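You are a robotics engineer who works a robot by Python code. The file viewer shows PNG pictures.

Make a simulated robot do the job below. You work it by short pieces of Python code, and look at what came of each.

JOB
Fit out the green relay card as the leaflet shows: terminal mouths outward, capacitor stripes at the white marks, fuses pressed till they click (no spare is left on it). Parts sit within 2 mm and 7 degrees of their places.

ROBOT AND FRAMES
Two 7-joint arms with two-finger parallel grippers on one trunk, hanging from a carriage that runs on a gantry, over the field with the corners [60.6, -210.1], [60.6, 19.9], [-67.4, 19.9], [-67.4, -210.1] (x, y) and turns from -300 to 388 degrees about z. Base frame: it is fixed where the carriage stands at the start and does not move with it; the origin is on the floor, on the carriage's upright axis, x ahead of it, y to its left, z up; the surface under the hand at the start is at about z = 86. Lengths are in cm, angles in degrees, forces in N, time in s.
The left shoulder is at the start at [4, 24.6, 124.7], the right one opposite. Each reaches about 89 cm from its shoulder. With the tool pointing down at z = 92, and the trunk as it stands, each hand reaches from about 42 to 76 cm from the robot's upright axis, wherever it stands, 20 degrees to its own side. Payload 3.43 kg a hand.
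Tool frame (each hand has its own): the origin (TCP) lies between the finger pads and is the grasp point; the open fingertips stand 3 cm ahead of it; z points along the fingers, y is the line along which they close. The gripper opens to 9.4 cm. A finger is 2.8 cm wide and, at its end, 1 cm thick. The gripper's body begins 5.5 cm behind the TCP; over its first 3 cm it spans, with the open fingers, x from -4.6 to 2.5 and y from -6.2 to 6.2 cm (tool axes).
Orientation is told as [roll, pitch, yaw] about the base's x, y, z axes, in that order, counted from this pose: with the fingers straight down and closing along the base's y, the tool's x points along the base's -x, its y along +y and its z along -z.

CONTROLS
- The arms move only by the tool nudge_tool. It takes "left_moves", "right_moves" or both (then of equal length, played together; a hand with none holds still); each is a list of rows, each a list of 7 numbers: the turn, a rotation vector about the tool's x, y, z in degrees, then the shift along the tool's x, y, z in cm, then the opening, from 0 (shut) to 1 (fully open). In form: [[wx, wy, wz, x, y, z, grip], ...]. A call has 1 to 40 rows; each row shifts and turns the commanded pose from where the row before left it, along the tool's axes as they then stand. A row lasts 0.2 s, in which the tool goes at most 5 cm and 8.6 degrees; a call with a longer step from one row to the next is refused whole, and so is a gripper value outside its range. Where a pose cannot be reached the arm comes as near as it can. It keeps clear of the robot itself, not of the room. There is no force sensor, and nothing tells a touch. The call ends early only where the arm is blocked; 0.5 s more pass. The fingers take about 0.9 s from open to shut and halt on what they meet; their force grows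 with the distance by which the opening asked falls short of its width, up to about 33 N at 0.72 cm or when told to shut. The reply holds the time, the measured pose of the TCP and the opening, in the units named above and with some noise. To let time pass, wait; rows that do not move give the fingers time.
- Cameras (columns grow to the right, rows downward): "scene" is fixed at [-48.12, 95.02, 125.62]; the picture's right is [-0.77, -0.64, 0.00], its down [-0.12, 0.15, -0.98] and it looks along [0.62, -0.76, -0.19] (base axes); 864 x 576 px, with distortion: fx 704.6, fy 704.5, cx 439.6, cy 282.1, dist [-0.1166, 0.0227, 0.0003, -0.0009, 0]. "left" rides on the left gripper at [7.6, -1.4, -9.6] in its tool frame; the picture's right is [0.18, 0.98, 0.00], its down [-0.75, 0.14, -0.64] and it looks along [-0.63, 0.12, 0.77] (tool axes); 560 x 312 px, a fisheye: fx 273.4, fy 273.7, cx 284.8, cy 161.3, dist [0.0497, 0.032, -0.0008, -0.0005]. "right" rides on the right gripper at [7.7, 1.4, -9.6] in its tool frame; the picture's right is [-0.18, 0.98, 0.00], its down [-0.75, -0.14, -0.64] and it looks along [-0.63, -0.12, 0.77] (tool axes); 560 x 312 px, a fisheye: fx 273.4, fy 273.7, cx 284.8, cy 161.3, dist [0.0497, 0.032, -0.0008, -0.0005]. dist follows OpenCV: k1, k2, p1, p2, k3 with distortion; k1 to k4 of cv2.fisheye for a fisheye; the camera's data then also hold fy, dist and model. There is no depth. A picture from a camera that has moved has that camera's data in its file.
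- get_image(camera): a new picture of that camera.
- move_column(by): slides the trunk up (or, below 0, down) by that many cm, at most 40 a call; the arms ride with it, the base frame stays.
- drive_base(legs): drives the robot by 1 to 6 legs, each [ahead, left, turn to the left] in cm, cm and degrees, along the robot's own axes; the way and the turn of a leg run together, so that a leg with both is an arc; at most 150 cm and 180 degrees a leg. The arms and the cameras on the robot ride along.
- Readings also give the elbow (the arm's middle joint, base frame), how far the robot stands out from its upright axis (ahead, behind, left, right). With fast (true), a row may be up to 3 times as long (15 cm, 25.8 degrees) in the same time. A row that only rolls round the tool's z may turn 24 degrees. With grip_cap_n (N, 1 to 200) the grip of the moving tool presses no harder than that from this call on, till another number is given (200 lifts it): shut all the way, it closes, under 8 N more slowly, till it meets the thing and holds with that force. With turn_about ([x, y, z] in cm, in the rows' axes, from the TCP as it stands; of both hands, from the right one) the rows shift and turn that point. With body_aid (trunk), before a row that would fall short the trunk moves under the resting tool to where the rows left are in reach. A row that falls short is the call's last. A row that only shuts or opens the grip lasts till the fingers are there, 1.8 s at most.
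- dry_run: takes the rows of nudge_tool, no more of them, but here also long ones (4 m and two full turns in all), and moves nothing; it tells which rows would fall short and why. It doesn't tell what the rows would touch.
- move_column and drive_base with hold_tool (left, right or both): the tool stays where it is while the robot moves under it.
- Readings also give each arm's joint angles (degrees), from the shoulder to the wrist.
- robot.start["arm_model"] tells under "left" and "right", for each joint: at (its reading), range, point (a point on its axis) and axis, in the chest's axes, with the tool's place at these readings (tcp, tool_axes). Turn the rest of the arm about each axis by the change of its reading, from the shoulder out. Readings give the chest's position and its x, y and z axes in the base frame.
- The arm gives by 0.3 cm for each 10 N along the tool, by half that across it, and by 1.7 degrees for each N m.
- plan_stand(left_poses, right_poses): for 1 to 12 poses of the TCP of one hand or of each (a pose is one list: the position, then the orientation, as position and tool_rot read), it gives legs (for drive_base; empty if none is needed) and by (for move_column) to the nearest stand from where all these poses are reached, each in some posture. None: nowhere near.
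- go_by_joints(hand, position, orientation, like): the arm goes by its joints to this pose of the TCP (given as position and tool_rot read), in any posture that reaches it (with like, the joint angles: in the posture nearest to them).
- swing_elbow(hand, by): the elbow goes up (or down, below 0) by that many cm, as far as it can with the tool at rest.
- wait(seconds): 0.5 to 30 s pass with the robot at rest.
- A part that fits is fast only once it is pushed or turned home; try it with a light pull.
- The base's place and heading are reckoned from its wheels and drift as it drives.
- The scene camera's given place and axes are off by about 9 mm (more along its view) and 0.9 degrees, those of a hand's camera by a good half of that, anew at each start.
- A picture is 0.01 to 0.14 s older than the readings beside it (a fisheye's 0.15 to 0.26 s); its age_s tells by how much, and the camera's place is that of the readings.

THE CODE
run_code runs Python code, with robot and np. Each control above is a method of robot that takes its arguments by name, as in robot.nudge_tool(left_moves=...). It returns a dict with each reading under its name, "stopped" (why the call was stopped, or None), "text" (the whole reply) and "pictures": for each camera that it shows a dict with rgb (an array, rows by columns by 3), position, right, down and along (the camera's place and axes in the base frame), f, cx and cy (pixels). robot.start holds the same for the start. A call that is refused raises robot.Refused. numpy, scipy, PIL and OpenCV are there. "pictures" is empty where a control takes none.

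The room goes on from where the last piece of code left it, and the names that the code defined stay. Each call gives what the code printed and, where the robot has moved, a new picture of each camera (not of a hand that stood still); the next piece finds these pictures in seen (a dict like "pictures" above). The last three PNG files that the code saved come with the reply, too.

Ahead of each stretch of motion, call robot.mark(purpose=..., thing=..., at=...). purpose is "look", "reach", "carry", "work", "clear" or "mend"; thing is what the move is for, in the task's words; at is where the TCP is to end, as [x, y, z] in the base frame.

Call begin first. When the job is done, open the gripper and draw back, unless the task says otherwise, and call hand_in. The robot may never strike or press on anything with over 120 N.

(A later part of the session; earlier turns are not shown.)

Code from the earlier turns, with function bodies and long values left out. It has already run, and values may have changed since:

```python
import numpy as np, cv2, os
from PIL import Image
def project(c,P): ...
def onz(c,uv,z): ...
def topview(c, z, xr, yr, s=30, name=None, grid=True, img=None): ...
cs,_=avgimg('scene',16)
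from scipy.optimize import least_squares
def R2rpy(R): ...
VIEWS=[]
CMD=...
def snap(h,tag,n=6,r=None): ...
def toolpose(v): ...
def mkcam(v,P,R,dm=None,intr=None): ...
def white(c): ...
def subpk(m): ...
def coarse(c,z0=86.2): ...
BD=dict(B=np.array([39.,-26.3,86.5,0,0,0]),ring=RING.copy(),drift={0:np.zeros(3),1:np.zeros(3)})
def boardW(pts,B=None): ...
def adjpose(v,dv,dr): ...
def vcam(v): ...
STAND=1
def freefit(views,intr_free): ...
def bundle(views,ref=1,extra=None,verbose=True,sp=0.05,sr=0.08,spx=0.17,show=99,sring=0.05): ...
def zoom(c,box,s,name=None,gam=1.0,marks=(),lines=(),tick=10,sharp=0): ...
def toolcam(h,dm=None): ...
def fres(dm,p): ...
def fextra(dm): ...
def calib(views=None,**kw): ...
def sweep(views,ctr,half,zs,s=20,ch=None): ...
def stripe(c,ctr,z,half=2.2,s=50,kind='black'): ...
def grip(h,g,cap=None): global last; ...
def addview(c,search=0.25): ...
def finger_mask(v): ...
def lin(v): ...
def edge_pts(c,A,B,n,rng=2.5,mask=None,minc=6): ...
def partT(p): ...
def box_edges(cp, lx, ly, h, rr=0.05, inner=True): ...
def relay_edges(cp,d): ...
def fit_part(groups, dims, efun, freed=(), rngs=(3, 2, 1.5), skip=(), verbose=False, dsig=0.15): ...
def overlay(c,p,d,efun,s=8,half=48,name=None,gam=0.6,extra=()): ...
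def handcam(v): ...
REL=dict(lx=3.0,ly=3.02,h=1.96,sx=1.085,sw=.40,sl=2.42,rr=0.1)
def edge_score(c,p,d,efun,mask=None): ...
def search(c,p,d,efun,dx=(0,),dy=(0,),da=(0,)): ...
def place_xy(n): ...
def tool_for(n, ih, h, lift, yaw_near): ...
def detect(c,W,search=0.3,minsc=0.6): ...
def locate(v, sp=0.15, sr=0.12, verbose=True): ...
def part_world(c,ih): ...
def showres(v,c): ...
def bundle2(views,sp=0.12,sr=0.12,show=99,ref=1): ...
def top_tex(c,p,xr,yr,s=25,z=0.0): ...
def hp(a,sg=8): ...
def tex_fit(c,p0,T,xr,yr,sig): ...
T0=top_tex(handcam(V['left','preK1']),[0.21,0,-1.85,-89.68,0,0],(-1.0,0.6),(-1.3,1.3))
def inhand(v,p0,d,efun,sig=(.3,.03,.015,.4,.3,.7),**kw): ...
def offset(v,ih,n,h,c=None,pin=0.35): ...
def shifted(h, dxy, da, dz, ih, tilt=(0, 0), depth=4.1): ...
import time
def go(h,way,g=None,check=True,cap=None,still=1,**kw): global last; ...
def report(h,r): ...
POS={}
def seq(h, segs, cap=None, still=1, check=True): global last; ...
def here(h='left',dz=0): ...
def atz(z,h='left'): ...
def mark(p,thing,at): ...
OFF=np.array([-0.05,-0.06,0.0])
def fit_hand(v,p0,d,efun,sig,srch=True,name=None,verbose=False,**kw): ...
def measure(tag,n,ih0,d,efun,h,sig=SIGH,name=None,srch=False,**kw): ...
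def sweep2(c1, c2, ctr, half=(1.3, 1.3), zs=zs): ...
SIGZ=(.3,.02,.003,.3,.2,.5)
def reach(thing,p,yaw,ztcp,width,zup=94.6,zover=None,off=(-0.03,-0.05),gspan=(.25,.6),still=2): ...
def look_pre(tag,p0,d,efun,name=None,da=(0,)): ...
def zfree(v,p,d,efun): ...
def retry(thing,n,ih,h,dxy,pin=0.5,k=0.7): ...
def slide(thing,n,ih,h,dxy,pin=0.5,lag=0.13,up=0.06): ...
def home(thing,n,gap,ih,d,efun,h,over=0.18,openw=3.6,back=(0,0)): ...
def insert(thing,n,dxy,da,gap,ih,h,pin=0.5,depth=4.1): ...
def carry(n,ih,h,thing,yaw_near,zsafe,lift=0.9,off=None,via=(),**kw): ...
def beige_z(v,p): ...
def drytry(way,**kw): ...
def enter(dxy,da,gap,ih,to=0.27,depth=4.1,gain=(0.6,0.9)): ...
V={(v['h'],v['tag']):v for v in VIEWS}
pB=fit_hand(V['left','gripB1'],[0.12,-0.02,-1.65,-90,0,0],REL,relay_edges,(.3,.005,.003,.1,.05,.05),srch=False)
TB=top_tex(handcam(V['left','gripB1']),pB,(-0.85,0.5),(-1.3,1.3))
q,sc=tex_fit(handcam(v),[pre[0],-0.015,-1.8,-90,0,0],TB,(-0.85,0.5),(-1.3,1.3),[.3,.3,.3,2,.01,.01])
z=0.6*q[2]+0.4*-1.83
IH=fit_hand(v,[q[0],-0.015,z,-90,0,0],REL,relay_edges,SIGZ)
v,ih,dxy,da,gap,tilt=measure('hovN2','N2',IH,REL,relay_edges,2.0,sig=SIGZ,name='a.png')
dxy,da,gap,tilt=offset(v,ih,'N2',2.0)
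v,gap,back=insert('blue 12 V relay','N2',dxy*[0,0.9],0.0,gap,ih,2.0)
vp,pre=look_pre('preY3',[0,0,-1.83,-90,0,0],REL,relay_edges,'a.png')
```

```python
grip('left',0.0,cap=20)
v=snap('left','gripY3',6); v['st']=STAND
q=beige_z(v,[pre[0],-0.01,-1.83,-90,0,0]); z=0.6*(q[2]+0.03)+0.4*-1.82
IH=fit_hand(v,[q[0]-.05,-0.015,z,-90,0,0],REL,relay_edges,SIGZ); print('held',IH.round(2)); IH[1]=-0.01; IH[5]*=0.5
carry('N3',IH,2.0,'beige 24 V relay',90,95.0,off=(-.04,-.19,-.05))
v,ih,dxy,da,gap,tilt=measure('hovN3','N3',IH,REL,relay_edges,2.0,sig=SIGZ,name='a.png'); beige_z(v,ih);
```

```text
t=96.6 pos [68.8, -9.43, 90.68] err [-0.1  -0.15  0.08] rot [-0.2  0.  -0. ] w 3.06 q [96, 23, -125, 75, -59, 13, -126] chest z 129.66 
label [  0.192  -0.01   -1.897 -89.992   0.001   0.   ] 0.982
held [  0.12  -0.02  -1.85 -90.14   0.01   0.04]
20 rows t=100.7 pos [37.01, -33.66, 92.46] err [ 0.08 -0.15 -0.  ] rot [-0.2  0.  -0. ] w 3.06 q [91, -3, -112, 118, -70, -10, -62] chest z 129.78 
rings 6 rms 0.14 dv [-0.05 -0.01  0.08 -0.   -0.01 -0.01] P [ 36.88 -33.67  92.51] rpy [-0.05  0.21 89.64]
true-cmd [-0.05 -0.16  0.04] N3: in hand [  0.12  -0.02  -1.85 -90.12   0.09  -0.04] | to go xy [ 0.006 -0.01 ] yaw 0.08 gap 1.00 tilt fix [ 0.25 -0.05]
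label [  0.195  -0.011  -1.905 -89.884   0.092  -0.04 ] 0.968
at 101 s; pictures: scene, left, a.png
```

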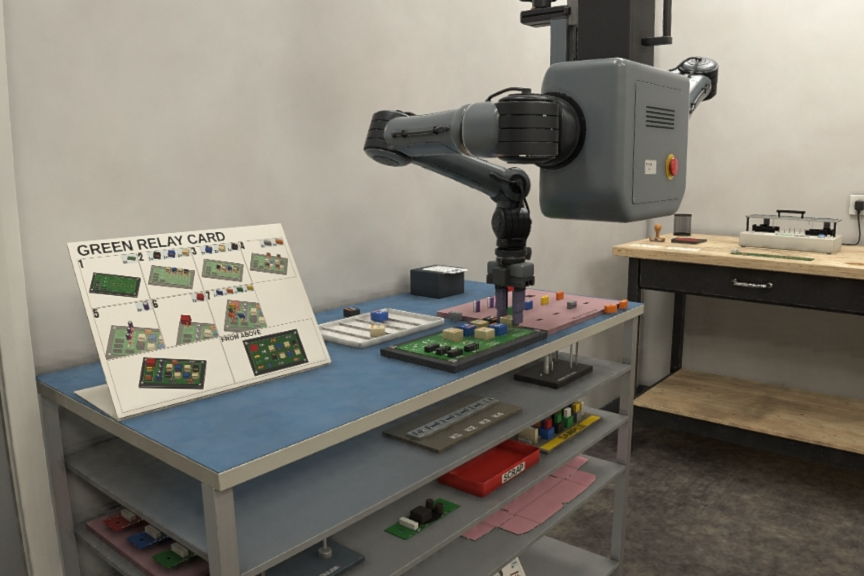

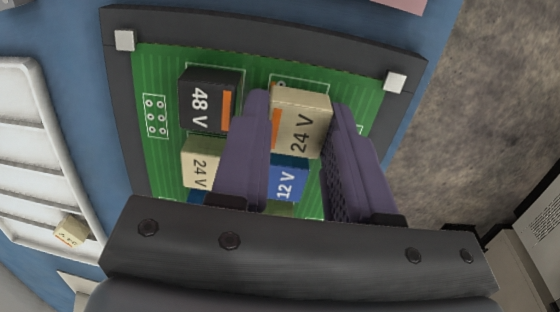

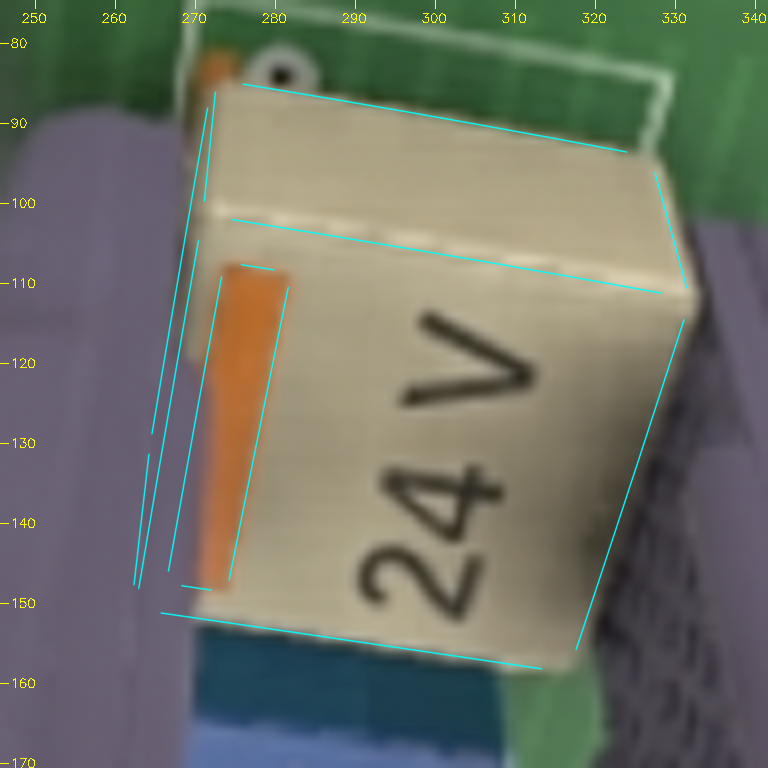

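```python
FP={}
for i in range(4): FP['F%d'%i]=((2.4,(1.5-i)*4.7),'R'); FP['N%d'%i]=((-2.4,(1.5-i)*4.7),'R')
for n,c_ in (('TFL',(6.2,4.65)),('TFR',(6.2,-4.75)),('TNL',(-6.2,4.65)),('TNR',(-6.2,-4.75))): FP[n]=(c_,'T')
for n,cx in (('C0',5.2),('C1',1.6),('C2',-2.0)): FP[n]=((cx,11.4),'C')
FP['T1']=((4.6,16.65),'X')
HALF={'R':[1.72,1.68],'T':[0.8,1.68],'C':[1.0,1.05],'X':[1.88,2.22]}
def ridges(c,rng=0.13):
    w=white(c); f=c['rgb'].astype(np.float32); fm=finger_mask(c); out=[]; s=np.arange(-0.3,0.301,0.02)
    for n,(ctr,k) in FP.items():
        hf=HALF[k]
        for ax in (0,1):
            for sg in (-1,1):
                if k=='C' and ax==1 and sg>0: continue
                if k=='R' and ax==0 and sg==(-1 if n[0]=='F' else 1): continue   # beside the orange mark
                for t in np.arange(-hf[1-ax]+0.35,hf[1-ax]-0.3,0.4):
                    p=np.array(ctr,float); p[ax]+=sg*hf[ax]; p[1-ax]+=t; e=np.zeros(2); e[ax]=1
                    uv=project(c,boardW(p+s[:,None]*e)).astype(np.float32); m=uv[15]
                    if uv[:,0].min()<2 or uv[:,0].max()>557 or uv[:,1].min()<2 or uv[:,1].max()>230 or fm[int(m[1]),int(m[0])]: continue
                    J=(uv[16]-uv[14])/0.04
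                    tt=project(c,boardW(p+0.1*e[::-1]))[0]-m; tt/=np.linalg.norm(tt); N=np.array([-tt[1],tt[0]])
                    if abs(J@N)<8: continue
                    pr=sum(cv2.remap(w,(uv[None,:,0]+o*tt[0]).astype(np.float32),(uv[None,:,1]+o*tt[1]).astype(np.float32),cv2.INTER_CUBIC)[0] for o in (-2,-1,0,1,2))/5
                    i=np.argmax(np.where(np.abs(s)<=rng,pr,-1)); 
                    if i-8<0 or i+8>=len(s): continue
                    col=cv2.remap(f,uv[None,:,0],uv[None,:,1],cv2.INTER_LINEAR)[0][[i-8,i+8]]
                    if not(((col[:,1]-col[:,2])>10)&((col[:,1]-col[:,0])>10)).all(): continue
                    lo=max(pr[i-8],pr[i+8]); 
                    if pr[i]-lo<25 or abs(pr[i-8]-pr[i+8])>0.4*(pr[i]-lo): continue
                    ww=np.clip(pr[i-8:i+9]-(lo+0.3*(pr[i]-lo)),0,None); o=(ww*s[i-8:i+9]).sum()/ww.sum()
                    out.append((n,k,ax,sg,o,p,project(c,boardW(p+o*e))[0],N))
    return out
V={(v['h'],v['tag']):v for v in VIEWS}
good=['hovF3','up2F3','hovF2','hovF1','hovF0','hovN1','hovN2','gripY4','preY1']
for it in range(2):
    Rr=[r_ for t in good for r_ in ridges(vcam(V['left',t]))]
    for k in HALF:
        for ax in (0,1):
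            o={sg:[r_[4] for r_ in Rr if r_[1]==k and r_[2]==ax and r_[3]==sg] for sg in (-1,1)}
            al=[x*sg for sg in o for x in o[sg]]
            if al: HALF[k][ax]+=float(np.median(al))
            if it: print(k,ax,round(HALF[k][ax],3),{sg:(len(o[sg]),round(float(np.median(o[sg])),3),round(float(np.std(o[sg])),3)) for sg in o if o[sg]})
```

```text
R 0 1.683 {-1: (96, 0.0, 0.006), 1: (42, 0.0, 0.002)}
R 1 1.629 {-1: (133, -0.004, 0.009), 1: (100, -0.011, 0.006)}
T 0 0.727 {-1: (51, 0.004, 0.01), 1: (47, 0.003, 0.011)}
T 1 1.62 {-1: (48, -0.012, 0.009), 1: (53, -0.006, 0.007)}
C 0 0.971 {-1: (10, -0.011, 0.012), 1: (11, 0.0, 0.006)}
C 1 0.908 {-1: (16, 0.0, 0.01)}
X 0 1.833 {-1: (5, 0.007, 0.007), 1: (10, 0.002, 0.002)}
X 1 2.16 {-1: (8, 0.002, 0.002), 1: (5, 0.032, 0.003)}
at 101 s; pictures: none, as the robot has not moved
```

```python
def locate(v,sp=0.15,sr=0.12,verbose=True):
    W=boardW(BD['ring']); v['tp']=toolpose(v); dr=BD['drift'].get(v['st'],np.zeros(3)); x=v.get('dv',np.zeros(6)); Rr=[]
    for it in range(3):
        k=list(v['det']); uv=np.array([d[0] for d in v['det'].values()]).reshape(-1,2)
        if it or len(k)<3: Rr=ridges(vcam(v))
        if len(k)+len(Rr)<2: print('too few marks'); return vcam(v)
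        if Rr: Pw=boardW(np.array([r_[5] for r_ in Rr])+[0,-0.007]); U=np.array([r_[6] for r_ in Rr]); N=np.array([r_[7] for r_ in Rr])
        def f(x):
            c=mkcam(v,*adjpose(v,x,dr))
            return np.r_[(project(c,W[k])-uv).ravel()/0.2 if k else [],((project(c,Pw)-U)*N).sum(1)/0.45 if Rr else [],x[:3]/sp,x[3:]/sr]
        s=least_squares(f,x,loss='soft_l1',f_scale=1.5); v['dv']=x=s.x
        if it==0: v['det']=detect(vcam(v),W,search=0.15,minsc=0.7)
    c=vcam(v)
    if verbose: print('rings',len(k),'lines',len(Rr),'rms %.2f'%np.sqrt(np.mean((s.fun[:-6]*.2)**2)),'dv',s.x.round(2),'P',c['P'].round(2),'rpy',R2rpy(c['R']).round(2))
    return c
v=V['left','hovN3']; c=locate(v); dxy,da,gap,tilt=offset(v,ih,'N3',2.0)
if np.linalg.norm(dxy)<0.03: dxy=dxy*0
v,gap,back=insert('beige 24 V relay','N3',dxy,0.0,gap,ih,2.0)
home('beige 24 V relay','N3',gap,ih,REL,relay_edges,2.0,back=back,openw=3.5)
sc_=seen['scene']
for n,uv in dict(benchL=(615,250),benchM=(740,262),benchR=(863,275),backL=(690,233),shelf=(640,405)).items():
    print(n,[onz(cs,uv,z)[0].round(0) for z in (80,86,92)])
```

```text
rings 6 lines 27 rms 0.08 dv [-0.04 -0.01  0.05  0.01 -0.04  0.04] P [ 36.89 -33.66  92.48] rpy [-0.08  0.2  89.7 ]
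N3: in hand [  0.12  -0.02  -1.85 -90.12   0.09  -0.04] | to go xy [-0.005 -0.014] yaw 0.02 gap 0.97 tilt fix [ 0.24 -0.02]
6 rows t=102.0 pos [36.82, -33.65, 91.92] err [-0.11 -0.14  0.15] rot [-0.2  0.  -0. ] w 3.06 q [90, -3, -112, 117, -70, -10, -62] chest z 129.78 
rings 6 lines 25 rms 0.07 dv [ 0.02 -0.13 -0.03 -0.02 -0.02  0.01] P [ 36.87 -33.71  91.81] rpy [-0.04  0.23 89.67]
true-cmd [-0.07 -0.2   0.04] N3: in hand [  0.12  -0.02  -1.85 -90.12   0.09  -0.04] | to go xy [0.019 0.035] yaw 0.05 gap 0.30 tilt fix [ 0.26 -0.06]
3 rows t=102.7 pos [36.9, -33.69, 91.64] err [-0.03 -0.18  0.35] rot [-0.2 -0.2 -0.1] w 3.06 q [90, -3, -113, 117, -70, -11, -62] chest z 129.8 
N3: in hand [  0.12  -0.02  -1.85 -90.12   0.09  -0.04] | to go xy [0.02  0.024] yaw 0.09 gap 0.05 tilt fix [0.3 0.1]
1 rows t=103.5 pos [36.88, -33.56, 91.28] err [-0.05 -0.05 -0.01] rot [ 0.3  0.1 -0.2] w 3.45 q [89, -3, -113, 116, -70, -10, -62] chest z 129.76 
benchL [array([  85., -188.,   80.]), array([  68., -151.,   86.]), array([  50., -114.,   92.])]
benchM [array([  32., -192.,   80.]), array([  21., -154.,   86.]), array([  11., -116.,   92.])]
benchR [array([ -14., -193.,   80.]), array([ -18., -155.,   86.]), array([ -23., -117.,   92.])]
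backL [array([  81., -271.,   80.]), array([  64., -223.,   86.]), array([  47., -174.,   92.])]
shelf [array([ -1., -19.,  80.]), array([-7., -4., 86.]), array([-13.,  11.,  92.])]
at 104 s; pictures: scene, left
```

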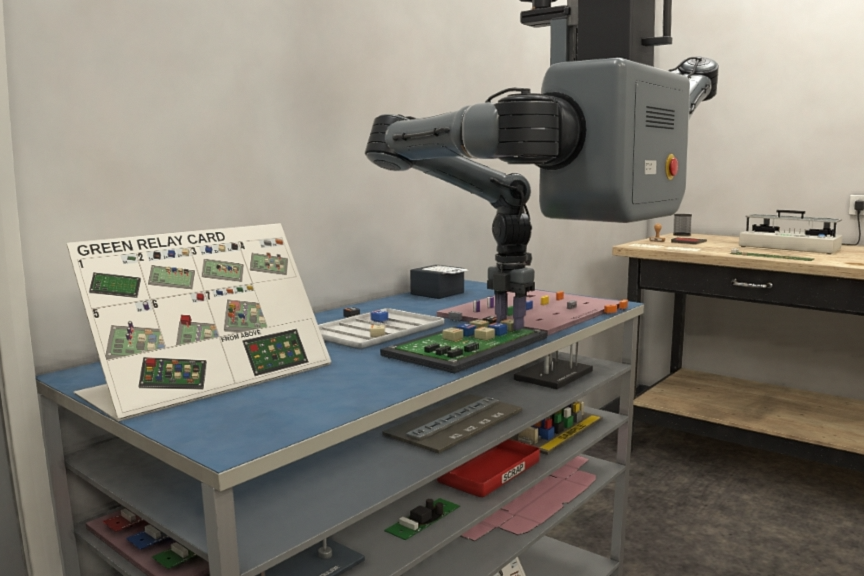

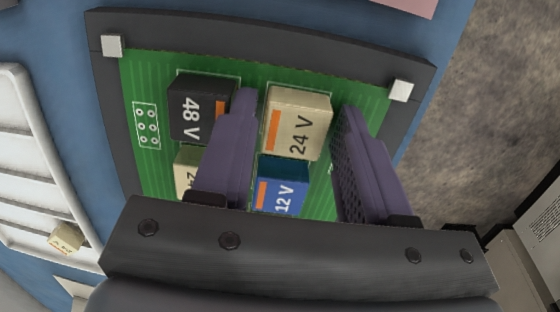

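```python
def fingerw(c):
    # opening from the right finger's inner tip edge in the picture
    tc=toolcam('left'); tc['rgb']=c['rgb']; tc.pop('gm',None); best=[]
    for w in np.arange(0.4,9.5,0.02):
        e=lambda cp,d:[('a',np.array([1.2,w/2+.075,3.0]),np.array([-1.2,w/2+.075,3.0]),1),('b',np.array([1.356,-w/2-.075,2.9]),np.array([1.356,-w/2-.075,1.4]),1)]
        best.append((edge_score(tc,np.zeros(6),None,e),w))
    return round(max(best)[1],2)
c_old=dict(seen['left']); ims=[zoom(c_old,(150,60,400,200),3)]
print('seen',fingerw(c_old),c_old['age_s'])
for i in range(2):
    time.sleep(0.5); c_=robot.get_image(camera='left')['pictures']['left']; print(fingerw(c_),c_['age_s'],c_['position'])
ims.append(zoom(c_,(150,60,400,200),3)); Image.fromarray(np.hstack(ims)).save('a.png')
print(open('now.json').read()[:600])
```

```text
seen 3.56 0.248
3.56 0.248 [ 38.18 -41.25 100.88]
3.56 0.248 [ 38.18 -41.25 100.88]
{"scene": "pics/510_scene", "right": "pics/510_right", "left": "pics/510_left"}
at 104 s; pictures: a.png
```

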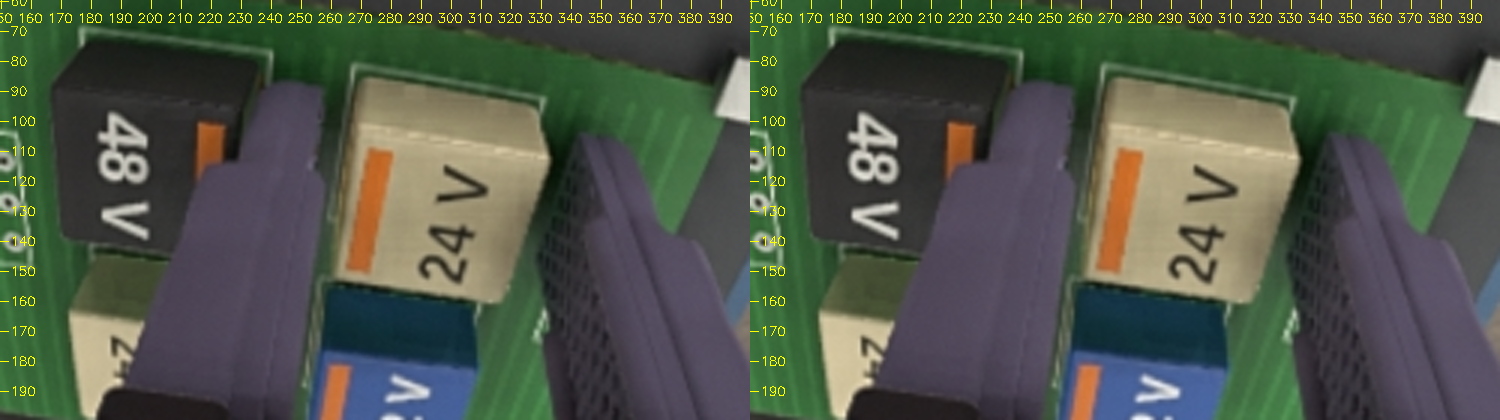

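```python
p=POS['K2']
mark('reach','black 48 V relay',(p[0],p[1],93.0))
seq('left',[([atz(94.8),(p[0]-6,p[1],94.2,79.8),(p[0]-6,p[1],93.2,79.8)],dict(width=3.9,gspan=(.4,.5),rad=1.8,acc=1.1))],still=0)
def drive(legs,h='left'):
    global last,STAND
    ch0=np.array(last['chest position']); b0=np.array(last['robot x, y, heading']); P0=np.array(last[h+'_position'])
    r=robot.drive_base(legs=legs); last=r
    d=np.array(r['chest position'])-ch0; print('asked',legs,'chest moved',d.round(2),'base',b0,r['robot x, y, heading'],r['stopped'])
    L=np.sum(np.array(legs,float),0); dd=np.array([(L[0]+d[0])/2,(L[1]+d[1])/2,0])
    for k in CMD: CMD[k]=dict(CMD[k],P=CMD[k]['P']+dd)
    STAND+=1; BD['drift'][STAND]=BD['drift'][STAND-1].copy(); report(h,r); return r
drive([[6,0,0]])
v=snap('left','hovK2',8); v['st']=STAND; c=vcam(v)
p0=search(c,np.r_[p[:2],88.33,p[3],0,0],REL,relay_edges,dx=np.arange(-.5,.51,.1),dy=np.arange(-.5,.51,.1))
ps,_,sd=fit_part([([c],p0,[.3,.3,.02,2,.05,.05])],REL,relay_edges,rngs=(2,1.5)); print(ps[0].round(2),c['P'].round(2))
overlay(c,ps[0],REL,relay_edges,s=8,name='a.png',half=60)
topview(c,87.4,(71,83),(-31,-19),s=60,name='b.png');
```

```text
14 rows t=106.7 pos [71.97, -25.22, 93.2] err [ 0.04 -0.08  0.  ] rot [ 0.2  0.2 -0.1] w 3.95 q [94, -2, -126, 53, -62, 24, -130] chest z 129.77 
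asked [[6, 0, 0]] chest moved [6.08 0.1  0.15] base [ 11.78 -30.35  -0.1 ] [17.59, -29.83, -0.1] None
t=108.0 pos [78.09, -25.11, 93.19] err [ 0.12 -0.02 -0.01] rot [ 0.3  0.  -0.1] w 3.95 q [94, -2, -126, 53, -62, 24, -130] chest z 129.92 
[ 78.07 -24.85  88.39  80.48   0.02  -0.  ] [ 78.09 -25.1   93.22]
at 108 s; pictures: scene, right, left, a.png, b.png
```

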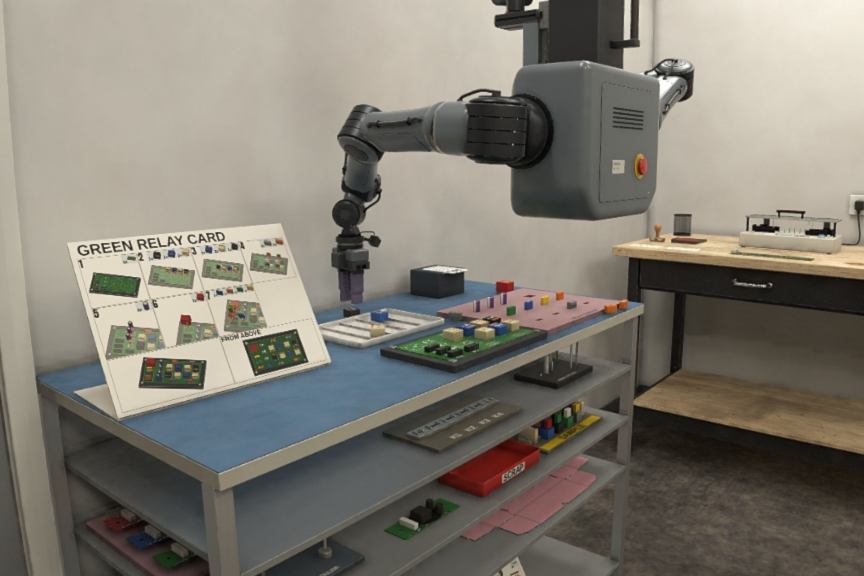

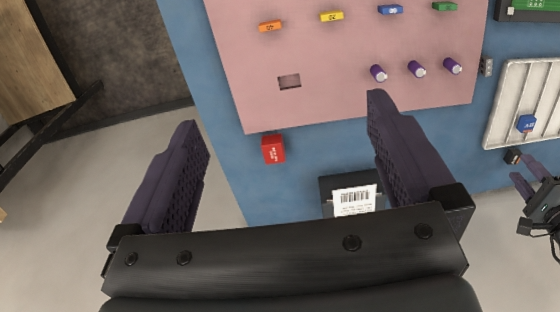

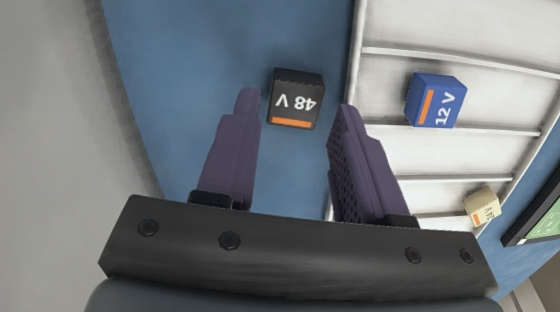

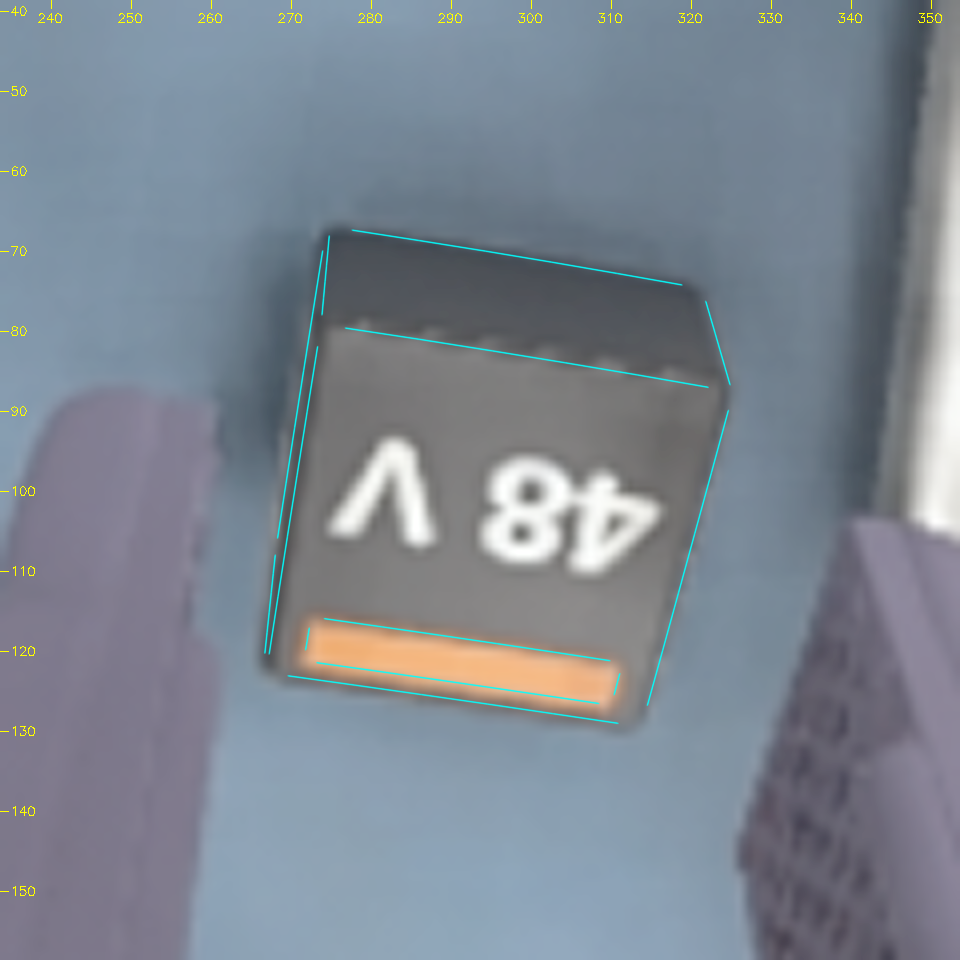

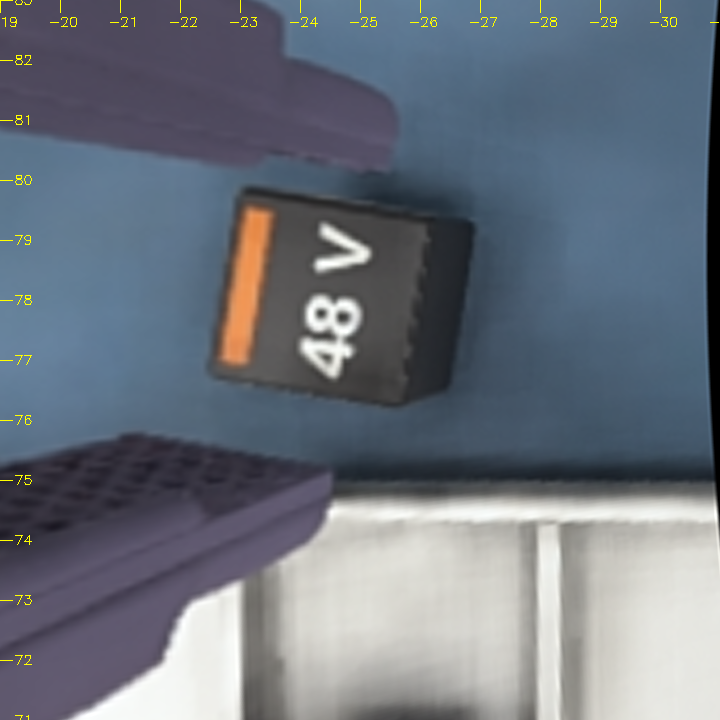

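```python
s=CMD['left']; G=(s['P'][0]+0.16,s['P'][1]+0.22,90.17,80.4)
mark('reach','black 48 V relay',G)
seq('left',[([(G[0],G[1],91.9,G[3]),G],dict(v=1.2,acc=1.0,rad=0.6))],still=2)
vp,pre=look_pre('preK2',[0,0.15,-1.82,0,0,0],REL,relay_edges,'a.png')
assert abs(pre[1])<0.35
grip('left',0.0,cap=20)
v=snap('left','gripK2',6); v['st']=STAND
q,sc=tex_fit(handcam(v),[pre[0],-0.015,-1.82,0,0,0],T0,(-1.0,0.6),(-1.3,1.3),[.3,.3,.3,2,.01,.01]); print(q.round(3),sc)
T0b=top_tex(handcam(V['left','preK1']),[0.21,0,-1.85,-89.68,0,0],(-0.9,1.35),(-1.0,1.2))
q2,sc=tex_fit(handcam(v),q,T0b,(-0.9,1.35),(-1.0,1.2),[.3,.3,.3,2,.01,.01]); print(q2.round(3),sc)
REL2=dict(REL,lx=3.08,ly=3.0)
print(fit_hand(v,q2,REL2,relay_edges,SIGZ,srch=False,name='b.png',verbose=True).round(3))
```

```text
6 rows t=109.2 pos [78.32, -25.04, 90.05] err [ 0.19 -0.17 -0.12] rot [ 0.1  0.1 -0.1] w 3.95 q [90, -4, -127, 49, -60, 24, -131] chest z 129.92 
before the grip [-0.11  0.35 -1.82  0.08  0.1   0.13]
t=110.2 pos [78.32, -25.02, 90.05] err [ 0.19 -0.15 -0.12] rot [0.1 0.1 0. ] w 3.01 q [90, -4, -127, 49, -60, 24, -131] chest z 129.92 
[-0.124 -0.037 -1.71   0.553  0.001  0.002] 0.9742415807974627
[-0.12  -0.037 -1.72   0.43   0.009  0.005] 0.9790967096442375
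{('gripK2', 'x-1-1'): (3, 0.0), ('gripK2', 'y-1-1'): (24, 0.13), ('gripK2', 'y-1+1'): (24, -0.44), ('gripK2', 'y+1+1'): (22, 0.35), ('gripK2', 'z-1-1'): (4, -0.81), ('gripK2', 'z-1+1'): (4, -0.14), ('gripK2', 's_in'): (21, -0.16), ('gripK2', 's_out'): (21, -0.3), ('gripK2', 's_e+'): (2, 0.08)}
[-0.154 -0.029 -1.719  0.422  0.194  0.153]
at 110 s; pictures: scene, left, a.png, b.png
```

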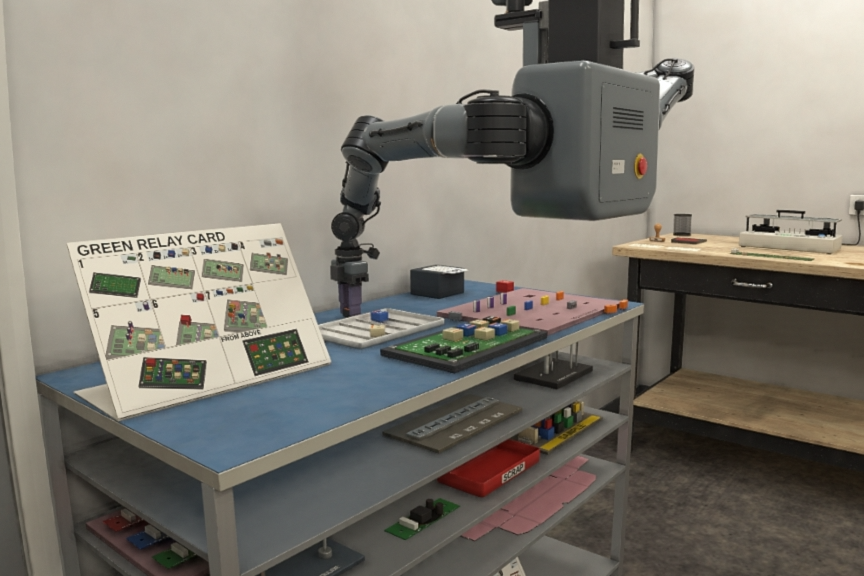

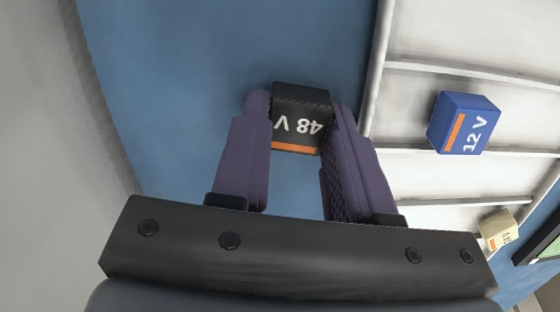

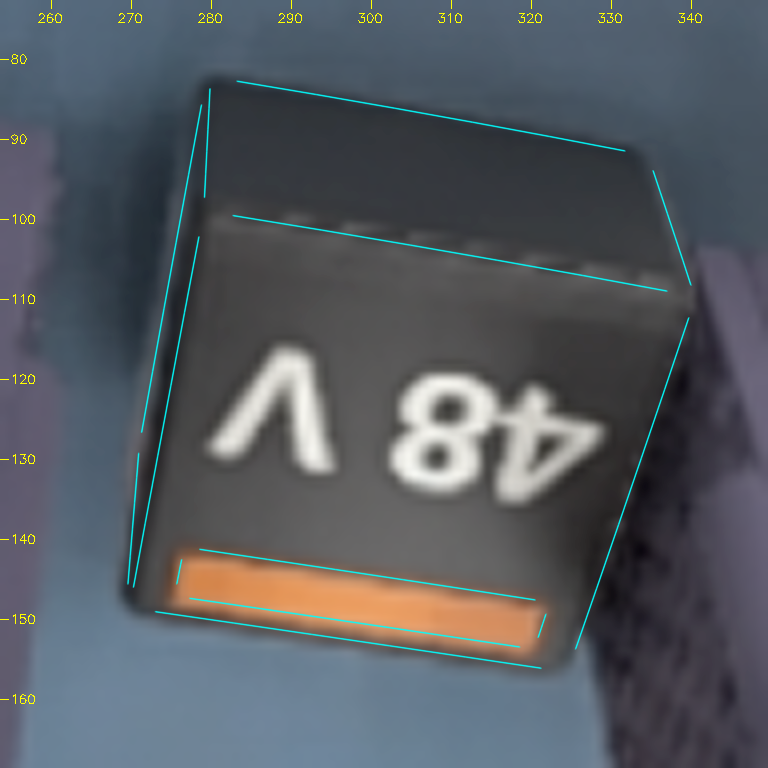

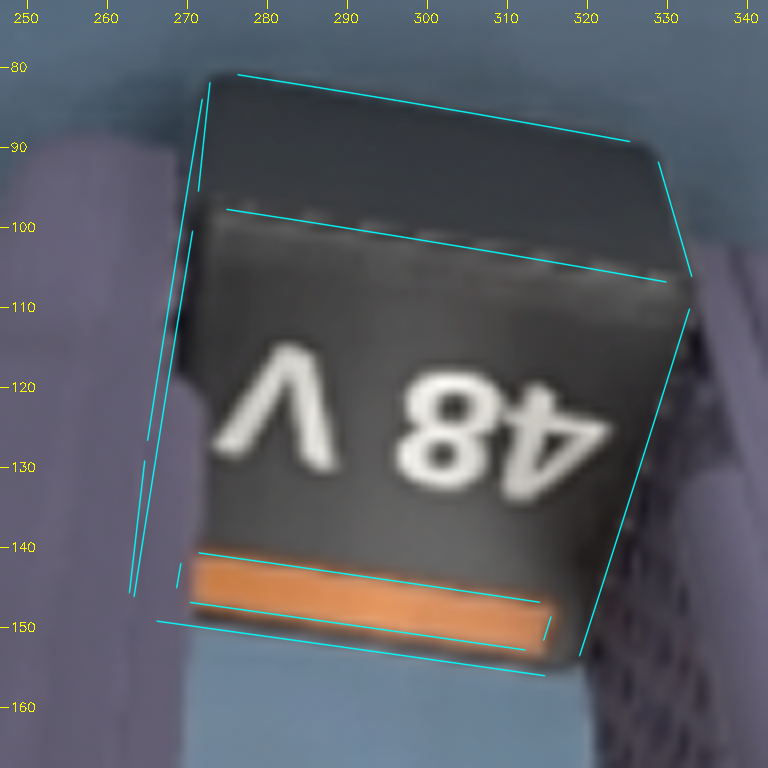

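```python
IH=np.array([-0.135,-0.025,-1.71,0.3,0,0])
mark('carry','black 48 V relay',(37.0,-19.5,91.4))
seq('left',[([atz(95.0)],dict(v=2.5,acc=1.3))],still=0)
drive([[-8,0,0]])
v=snap('left','back',8); v['st']=STAND; c=vcam(v)
V={(v_['h'],v_['tag']):v_ for v_ in VIEWS}
for n in ('B2','Y5'):
    p0=search(c,POS[n],REL,relay_edges,dx=np.arange(-.6,.61,.1),dy=np.arange(-.6,.61,.1))
    ps,_,sd=fit_part([([c],p0,[.3,.3,.02,2,.05,.05])],REL,relay_edges,rngs=(2,1.5)); print(n,ps[0].round(2),POS[n].round(2))
print(addview(v,0.4)); locate(v,sp=0.4);
```

```text
4 rows t=111.5 pos [78.35, -24.9, 95.04] err [ 0.22 -0.03  0.04] rot [0.1 0.1 0. ] w 3.01 q [96, -1, -125, 54, -64, 24, -130] chest z 129.92 
asked [[-8, 0, 0]] chest moved [-8.   -0.08 -0.18] base [ 17.62 -29.83  -0.1 ] [10.35, -29.92, 0.0] None
t=113.0 pos [70.26, -24.98, 95.03] err [ 0.13 -0.07  0.03] rot [0.1 0.1 0. ] w 3.01 q [96, -2, -125, 54, -64, 24, -130] chest z 129.74 
B2 [ 68.93 -25.46  88.76   0.96  -0.01  -0.01] [ 68.85 -25.66  88.72  -0.3    0.     0.  ]
Y5 [ 58.24 -14.81  88.72  41.67  -0.     0.  ] [ 58.9  -14.57  88.72  42.34  -0.    -0.01]
11
rings 11 lines 4 rms 0.12 dv [-0.11 -0.1  -0.18 -0.03 -0.05 -0.02] P [ 70.09 -25.07  94.89] rpy [ 0.03 -0.05 80.36]
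at 113 s; pictures: scene, right, left
```

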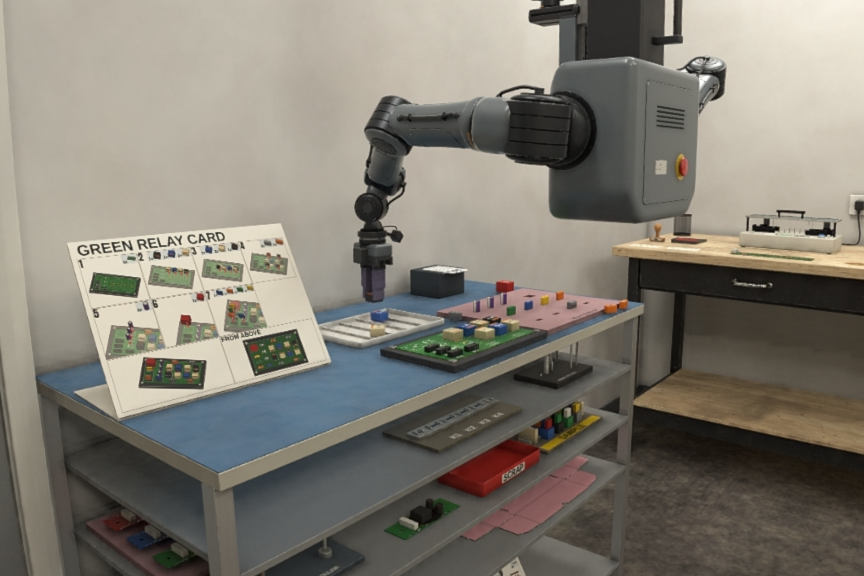

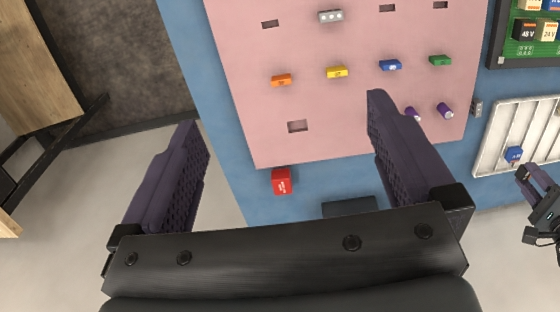

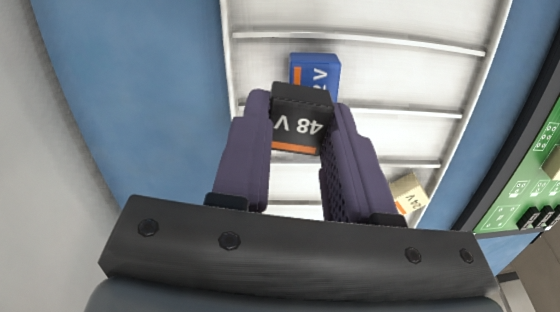

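```python
def carry(n,ih,h,thing,yaw_near,zsafe,lift=0.9,off=None,via=(),rise=True,**kw):
    T=tool_for(n,ih,h,lift,yaw_near); T[:3]-=OFF if off is None else np.array(off); s=CMD['left']; dy=T[3]-s['yaw']
    mark('carry',thing,T-[0,0,lift,0]); A=T+[0,0,1.2,0]
    first=[(*s['P'][:2],zsafe,s['yaw']+np.clip(dy*.02,-2,2))] if rise else []
    return seq('left',[([*first,*via,(T[0],T[1],max(zsafe,A[2]+1),T[3]-np.clip(dy*.02,-3,3)),A],dict(rad=1.6,acc=1.1,**kw)),([T],dict(v=.45,acc=3))],still=2)
carry('N0',IH,2.0,'black 48 V relay',0,95.0,off=(-.1,-.22,-.03),rise=False)
v=snap('left','hovN0',8); addview(v,0.4); c=locate(v,sp=0.3)
q2,sc=tex_fit(handcam(v),IH,T0b,(-0.9,1.35),(-1.0,1.2),[.3,.3,.3,2,.01,.01]); print(q2.round(3),sc)
ih=IH.copy(); print('true-cmd',(c['P']-CMD['left']['P']).round(2)); dxy,da,gap,tilt=offset(v,ih,'N0',2.0)
overlay(handcam(v),ih,REL2,relay_edges,s=8,name='a.png',half=60);
```

```text
19 rows t=116.9 pos [37.44, -19.24, 92.42] err [ 0.2  -0.01  0.11] rot [0.  0.1 0.1] w 3.01 q [104, 17, -130, 133, -54, -13, -163] chest z 129.77 
rings 16 lines 72 rms 0.10 dv [-0.07 -0.06  0.   -0.16  0.03  0.01] P [ 37.29 -19.31  92.35] rpy [-0.16  0.19 -0.54]
[-0.119 -0.036 -1.722  0.319  0.009  0.004] 0.9706505703351986
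true-cmd [ 0.05 -0.07  0.04]
N0: in hand [-0.14 -0.02 -1.71  0.3   0.    0.  ] | to go xy [-0.138 -0.136] yaw -0.16 gap 0.97 tilt fix [ 0.16 -0.19]
at 117 s; pictures: scene, left, a.png
```

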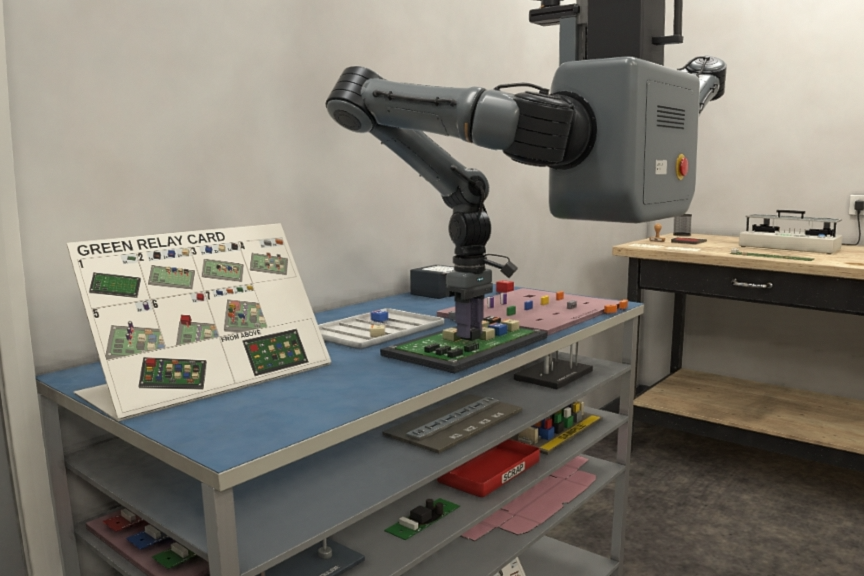

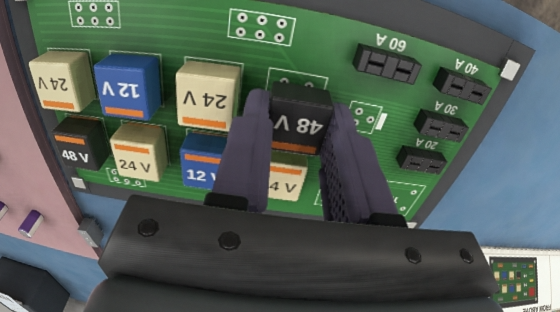

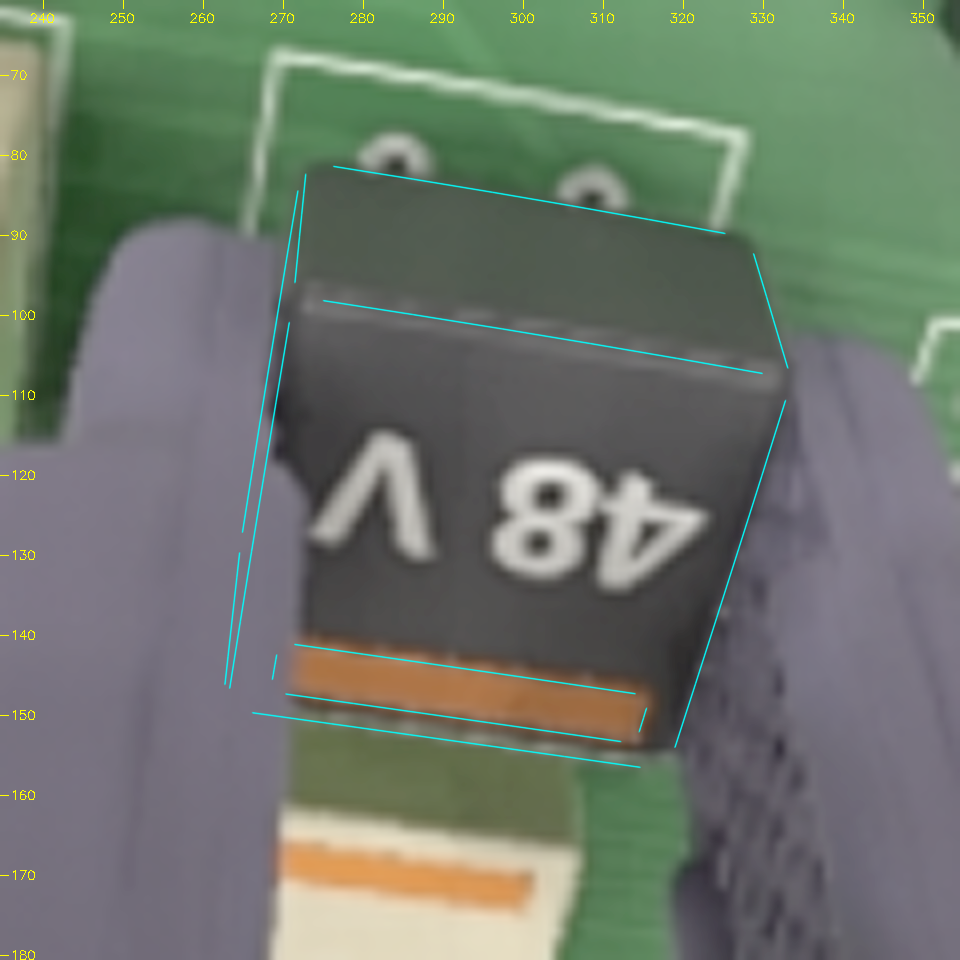

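```python
ih[0]=-0.148; dxy,da,gap,tilt=offset(v,ih,'N0',2.0)
v,gap,back=insert('black 48 V relay','N0',dxy*[0.85,1],da,gap,ih,2.0)
home('black 48 V relay','N0',gap,ih,REL,relay_edges,2.0,back=back,openw=3.5)
```

```text
N0: in hand [-0.15 -0.02 -1.71  0.3   0.    0.  ] | to go xy [-0.125 -0.136] yaw -0.16 gap 0.97 tilt fix [ 0.16 -0.19]
6 rows t=118.2 pos [37.24, -19.33, 92.0] err [0.07 0.03 0.39] rot [ 0.1 -0.   0.3] w 3.01 q [103, 16, -130, 133, -54, -13, -163] chest z 129.77 
rings 19 lines 69 rms 0.11 dv [-0.04 -0.02 -0.11 -0.17  0.18  0.04] P [ 37.2  -19.39  91.91] rpy [-0.1   0.2  -0.57]
true-cmd [ 0.02 -0.03  0.3 ] N0: in hand [-0.15 -0.02 -1.71  0.3   0.    0.  ] | to go xy [-0.033 -0.062] yaw -0.13 gap 0.53 tilt fix [ 0.09 -0.2 ]
5 rows t=119.3 pos [37.19, -19.46, 91.9] err [0.1  0.06 0.27] rot [ 0.2 -0.   0.3] w 3.01 q [103, 16, -130, 132, -54, -14, -163] chest z 129.76 
rings 18 lines 69 rms 0.11 dv [ 0.   -0.03 -0.12 -0.18  0.12 -0.01] P [ 37.14 -19.49  91.7 ] rpy [ 0.01  0.13 -0.56]
true-cmd [0.06 0.02 0.06] N0: in hand [-0.15 -0.02 -1.71  0.3   0.    0.  ] | to go xy [0.016 0.037] yaw -0.14 gap 0.32 tilt fix [-0.01 -0.13]
3 rows t=120.0 pos [37.14, -19.51, 91.41] err [ 0.01 -0.07  0.28] rot [ 0.1 -0.1 -0.2] w 3.01 q [102, 16, -130, 132, -54, -14, -163] chest z 129.78 
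N0: in hand [-0.15 -0.02 -1.71  0.3   0.    0.  ] | to go xy [0.008 0.027] yaw 0.28 gap 0.05 tilt fix [-0.08 -0.07]
1 rows t=121.7 pos [37.16, -19.39, 91.05] err [ 0.03  0.05 -0.08] rot [-0.1  0.2 -0.1] w 3.44 q [102, 16, -130, 132, -54, -14, -164] chest z 129.77
at 122 s; pictures: scene, left
```

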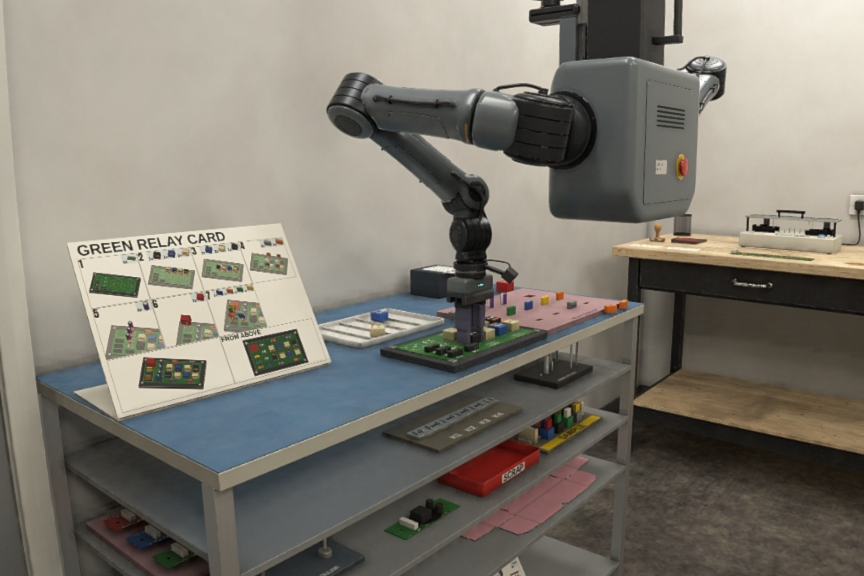

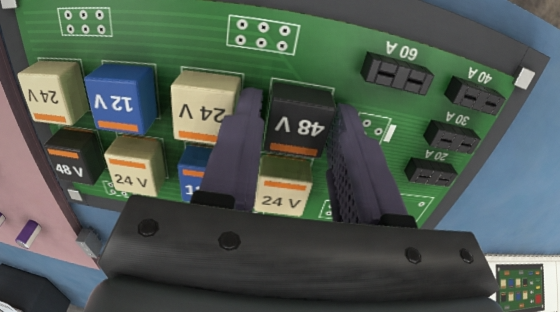

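```python
V={(v_['h'],v_['tag']):v_ for v_ in VIEWS}
addview(V['left','gripK1'],0.35); locate(V['left','gripK1'])
def circ_edges(name,cx,cy,z,r,n=8,w=1.0):
    a=np.linspace(0,2*np.pi,n,endpoint=False); E=[]
    for i,t in enumerate(a):
        p=np.array([cx+r*np.cos(t),cy+r*np.sin(t),z]); d=np.array([-np.sin(t),np.cos(t),0])*0.02; E.append(('%s%d'%(name,i),p-d,p+d,w))
    return E
def term_edges(cp,d):
    E=box_edges(cp,d['lx'],d['ly'],d['h'],d['rr'])
    for k in (-1,0,1): E+=circ_edges('sc%d_'%k,d['cx'],k*d['pitch'],d['sz'],d['sr'],w=0.8)
    return E
TERM=dict(lx=1.2,ly=3.0,h=1.8,rr=0.04,cx=0.0,pitch=1.0,sz=0.02,sr=0.29)
use=[vcam(V['left',t]) for t in ('gripK1','hovK1','up2F3','mid1','inF3')]
p0=search(use[0],[56.08,-38.75,88.15,-83,0,0],TERM,term_edges,dx=np.arange(-.3,.31,.05),dy=np.arange(-.3,.31,.05))
ps,d,sd=fit_part([(use,p0,[.3,.3,.2,3,.05,.05])],TERM,term_edges,freed=('lx','ly','h','cx','pitch','sz','sr'),rngs=(2.5,1.8,1.3))
print(ps[0].round(2),{k:round(float(x),3) for k,x in d.items()},sd.round(3))
Image.fromarray(np.vstack([np.hstack([overlay(c,ps[0],d,term_edges,s=7,half=35,gam=.8) for c in use[:3]]),np.hstack([overlay(c,ps[0],d,lambda a,b:[],s=7,half=35,gam=.8) for c in use[:3]])])).save('a.png')
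```

```text
too few marks
[ 56.05 -38.65  88.22 -82.27  -0.01   0.01] {'lx': 1.309, 'ly': 3.05, 'h': 1.702, 'rr': 0.04, 'cx': 0.006, 'pitch': 1.012, 'sz': 0.024, 'sr': 0.296} [0.005 0.005 0.011 0.242 0.05  0.049 0.012 0.017 0.021 0.008 0.007 0.013 0.005]
at 122 s; pictures: a.png
```

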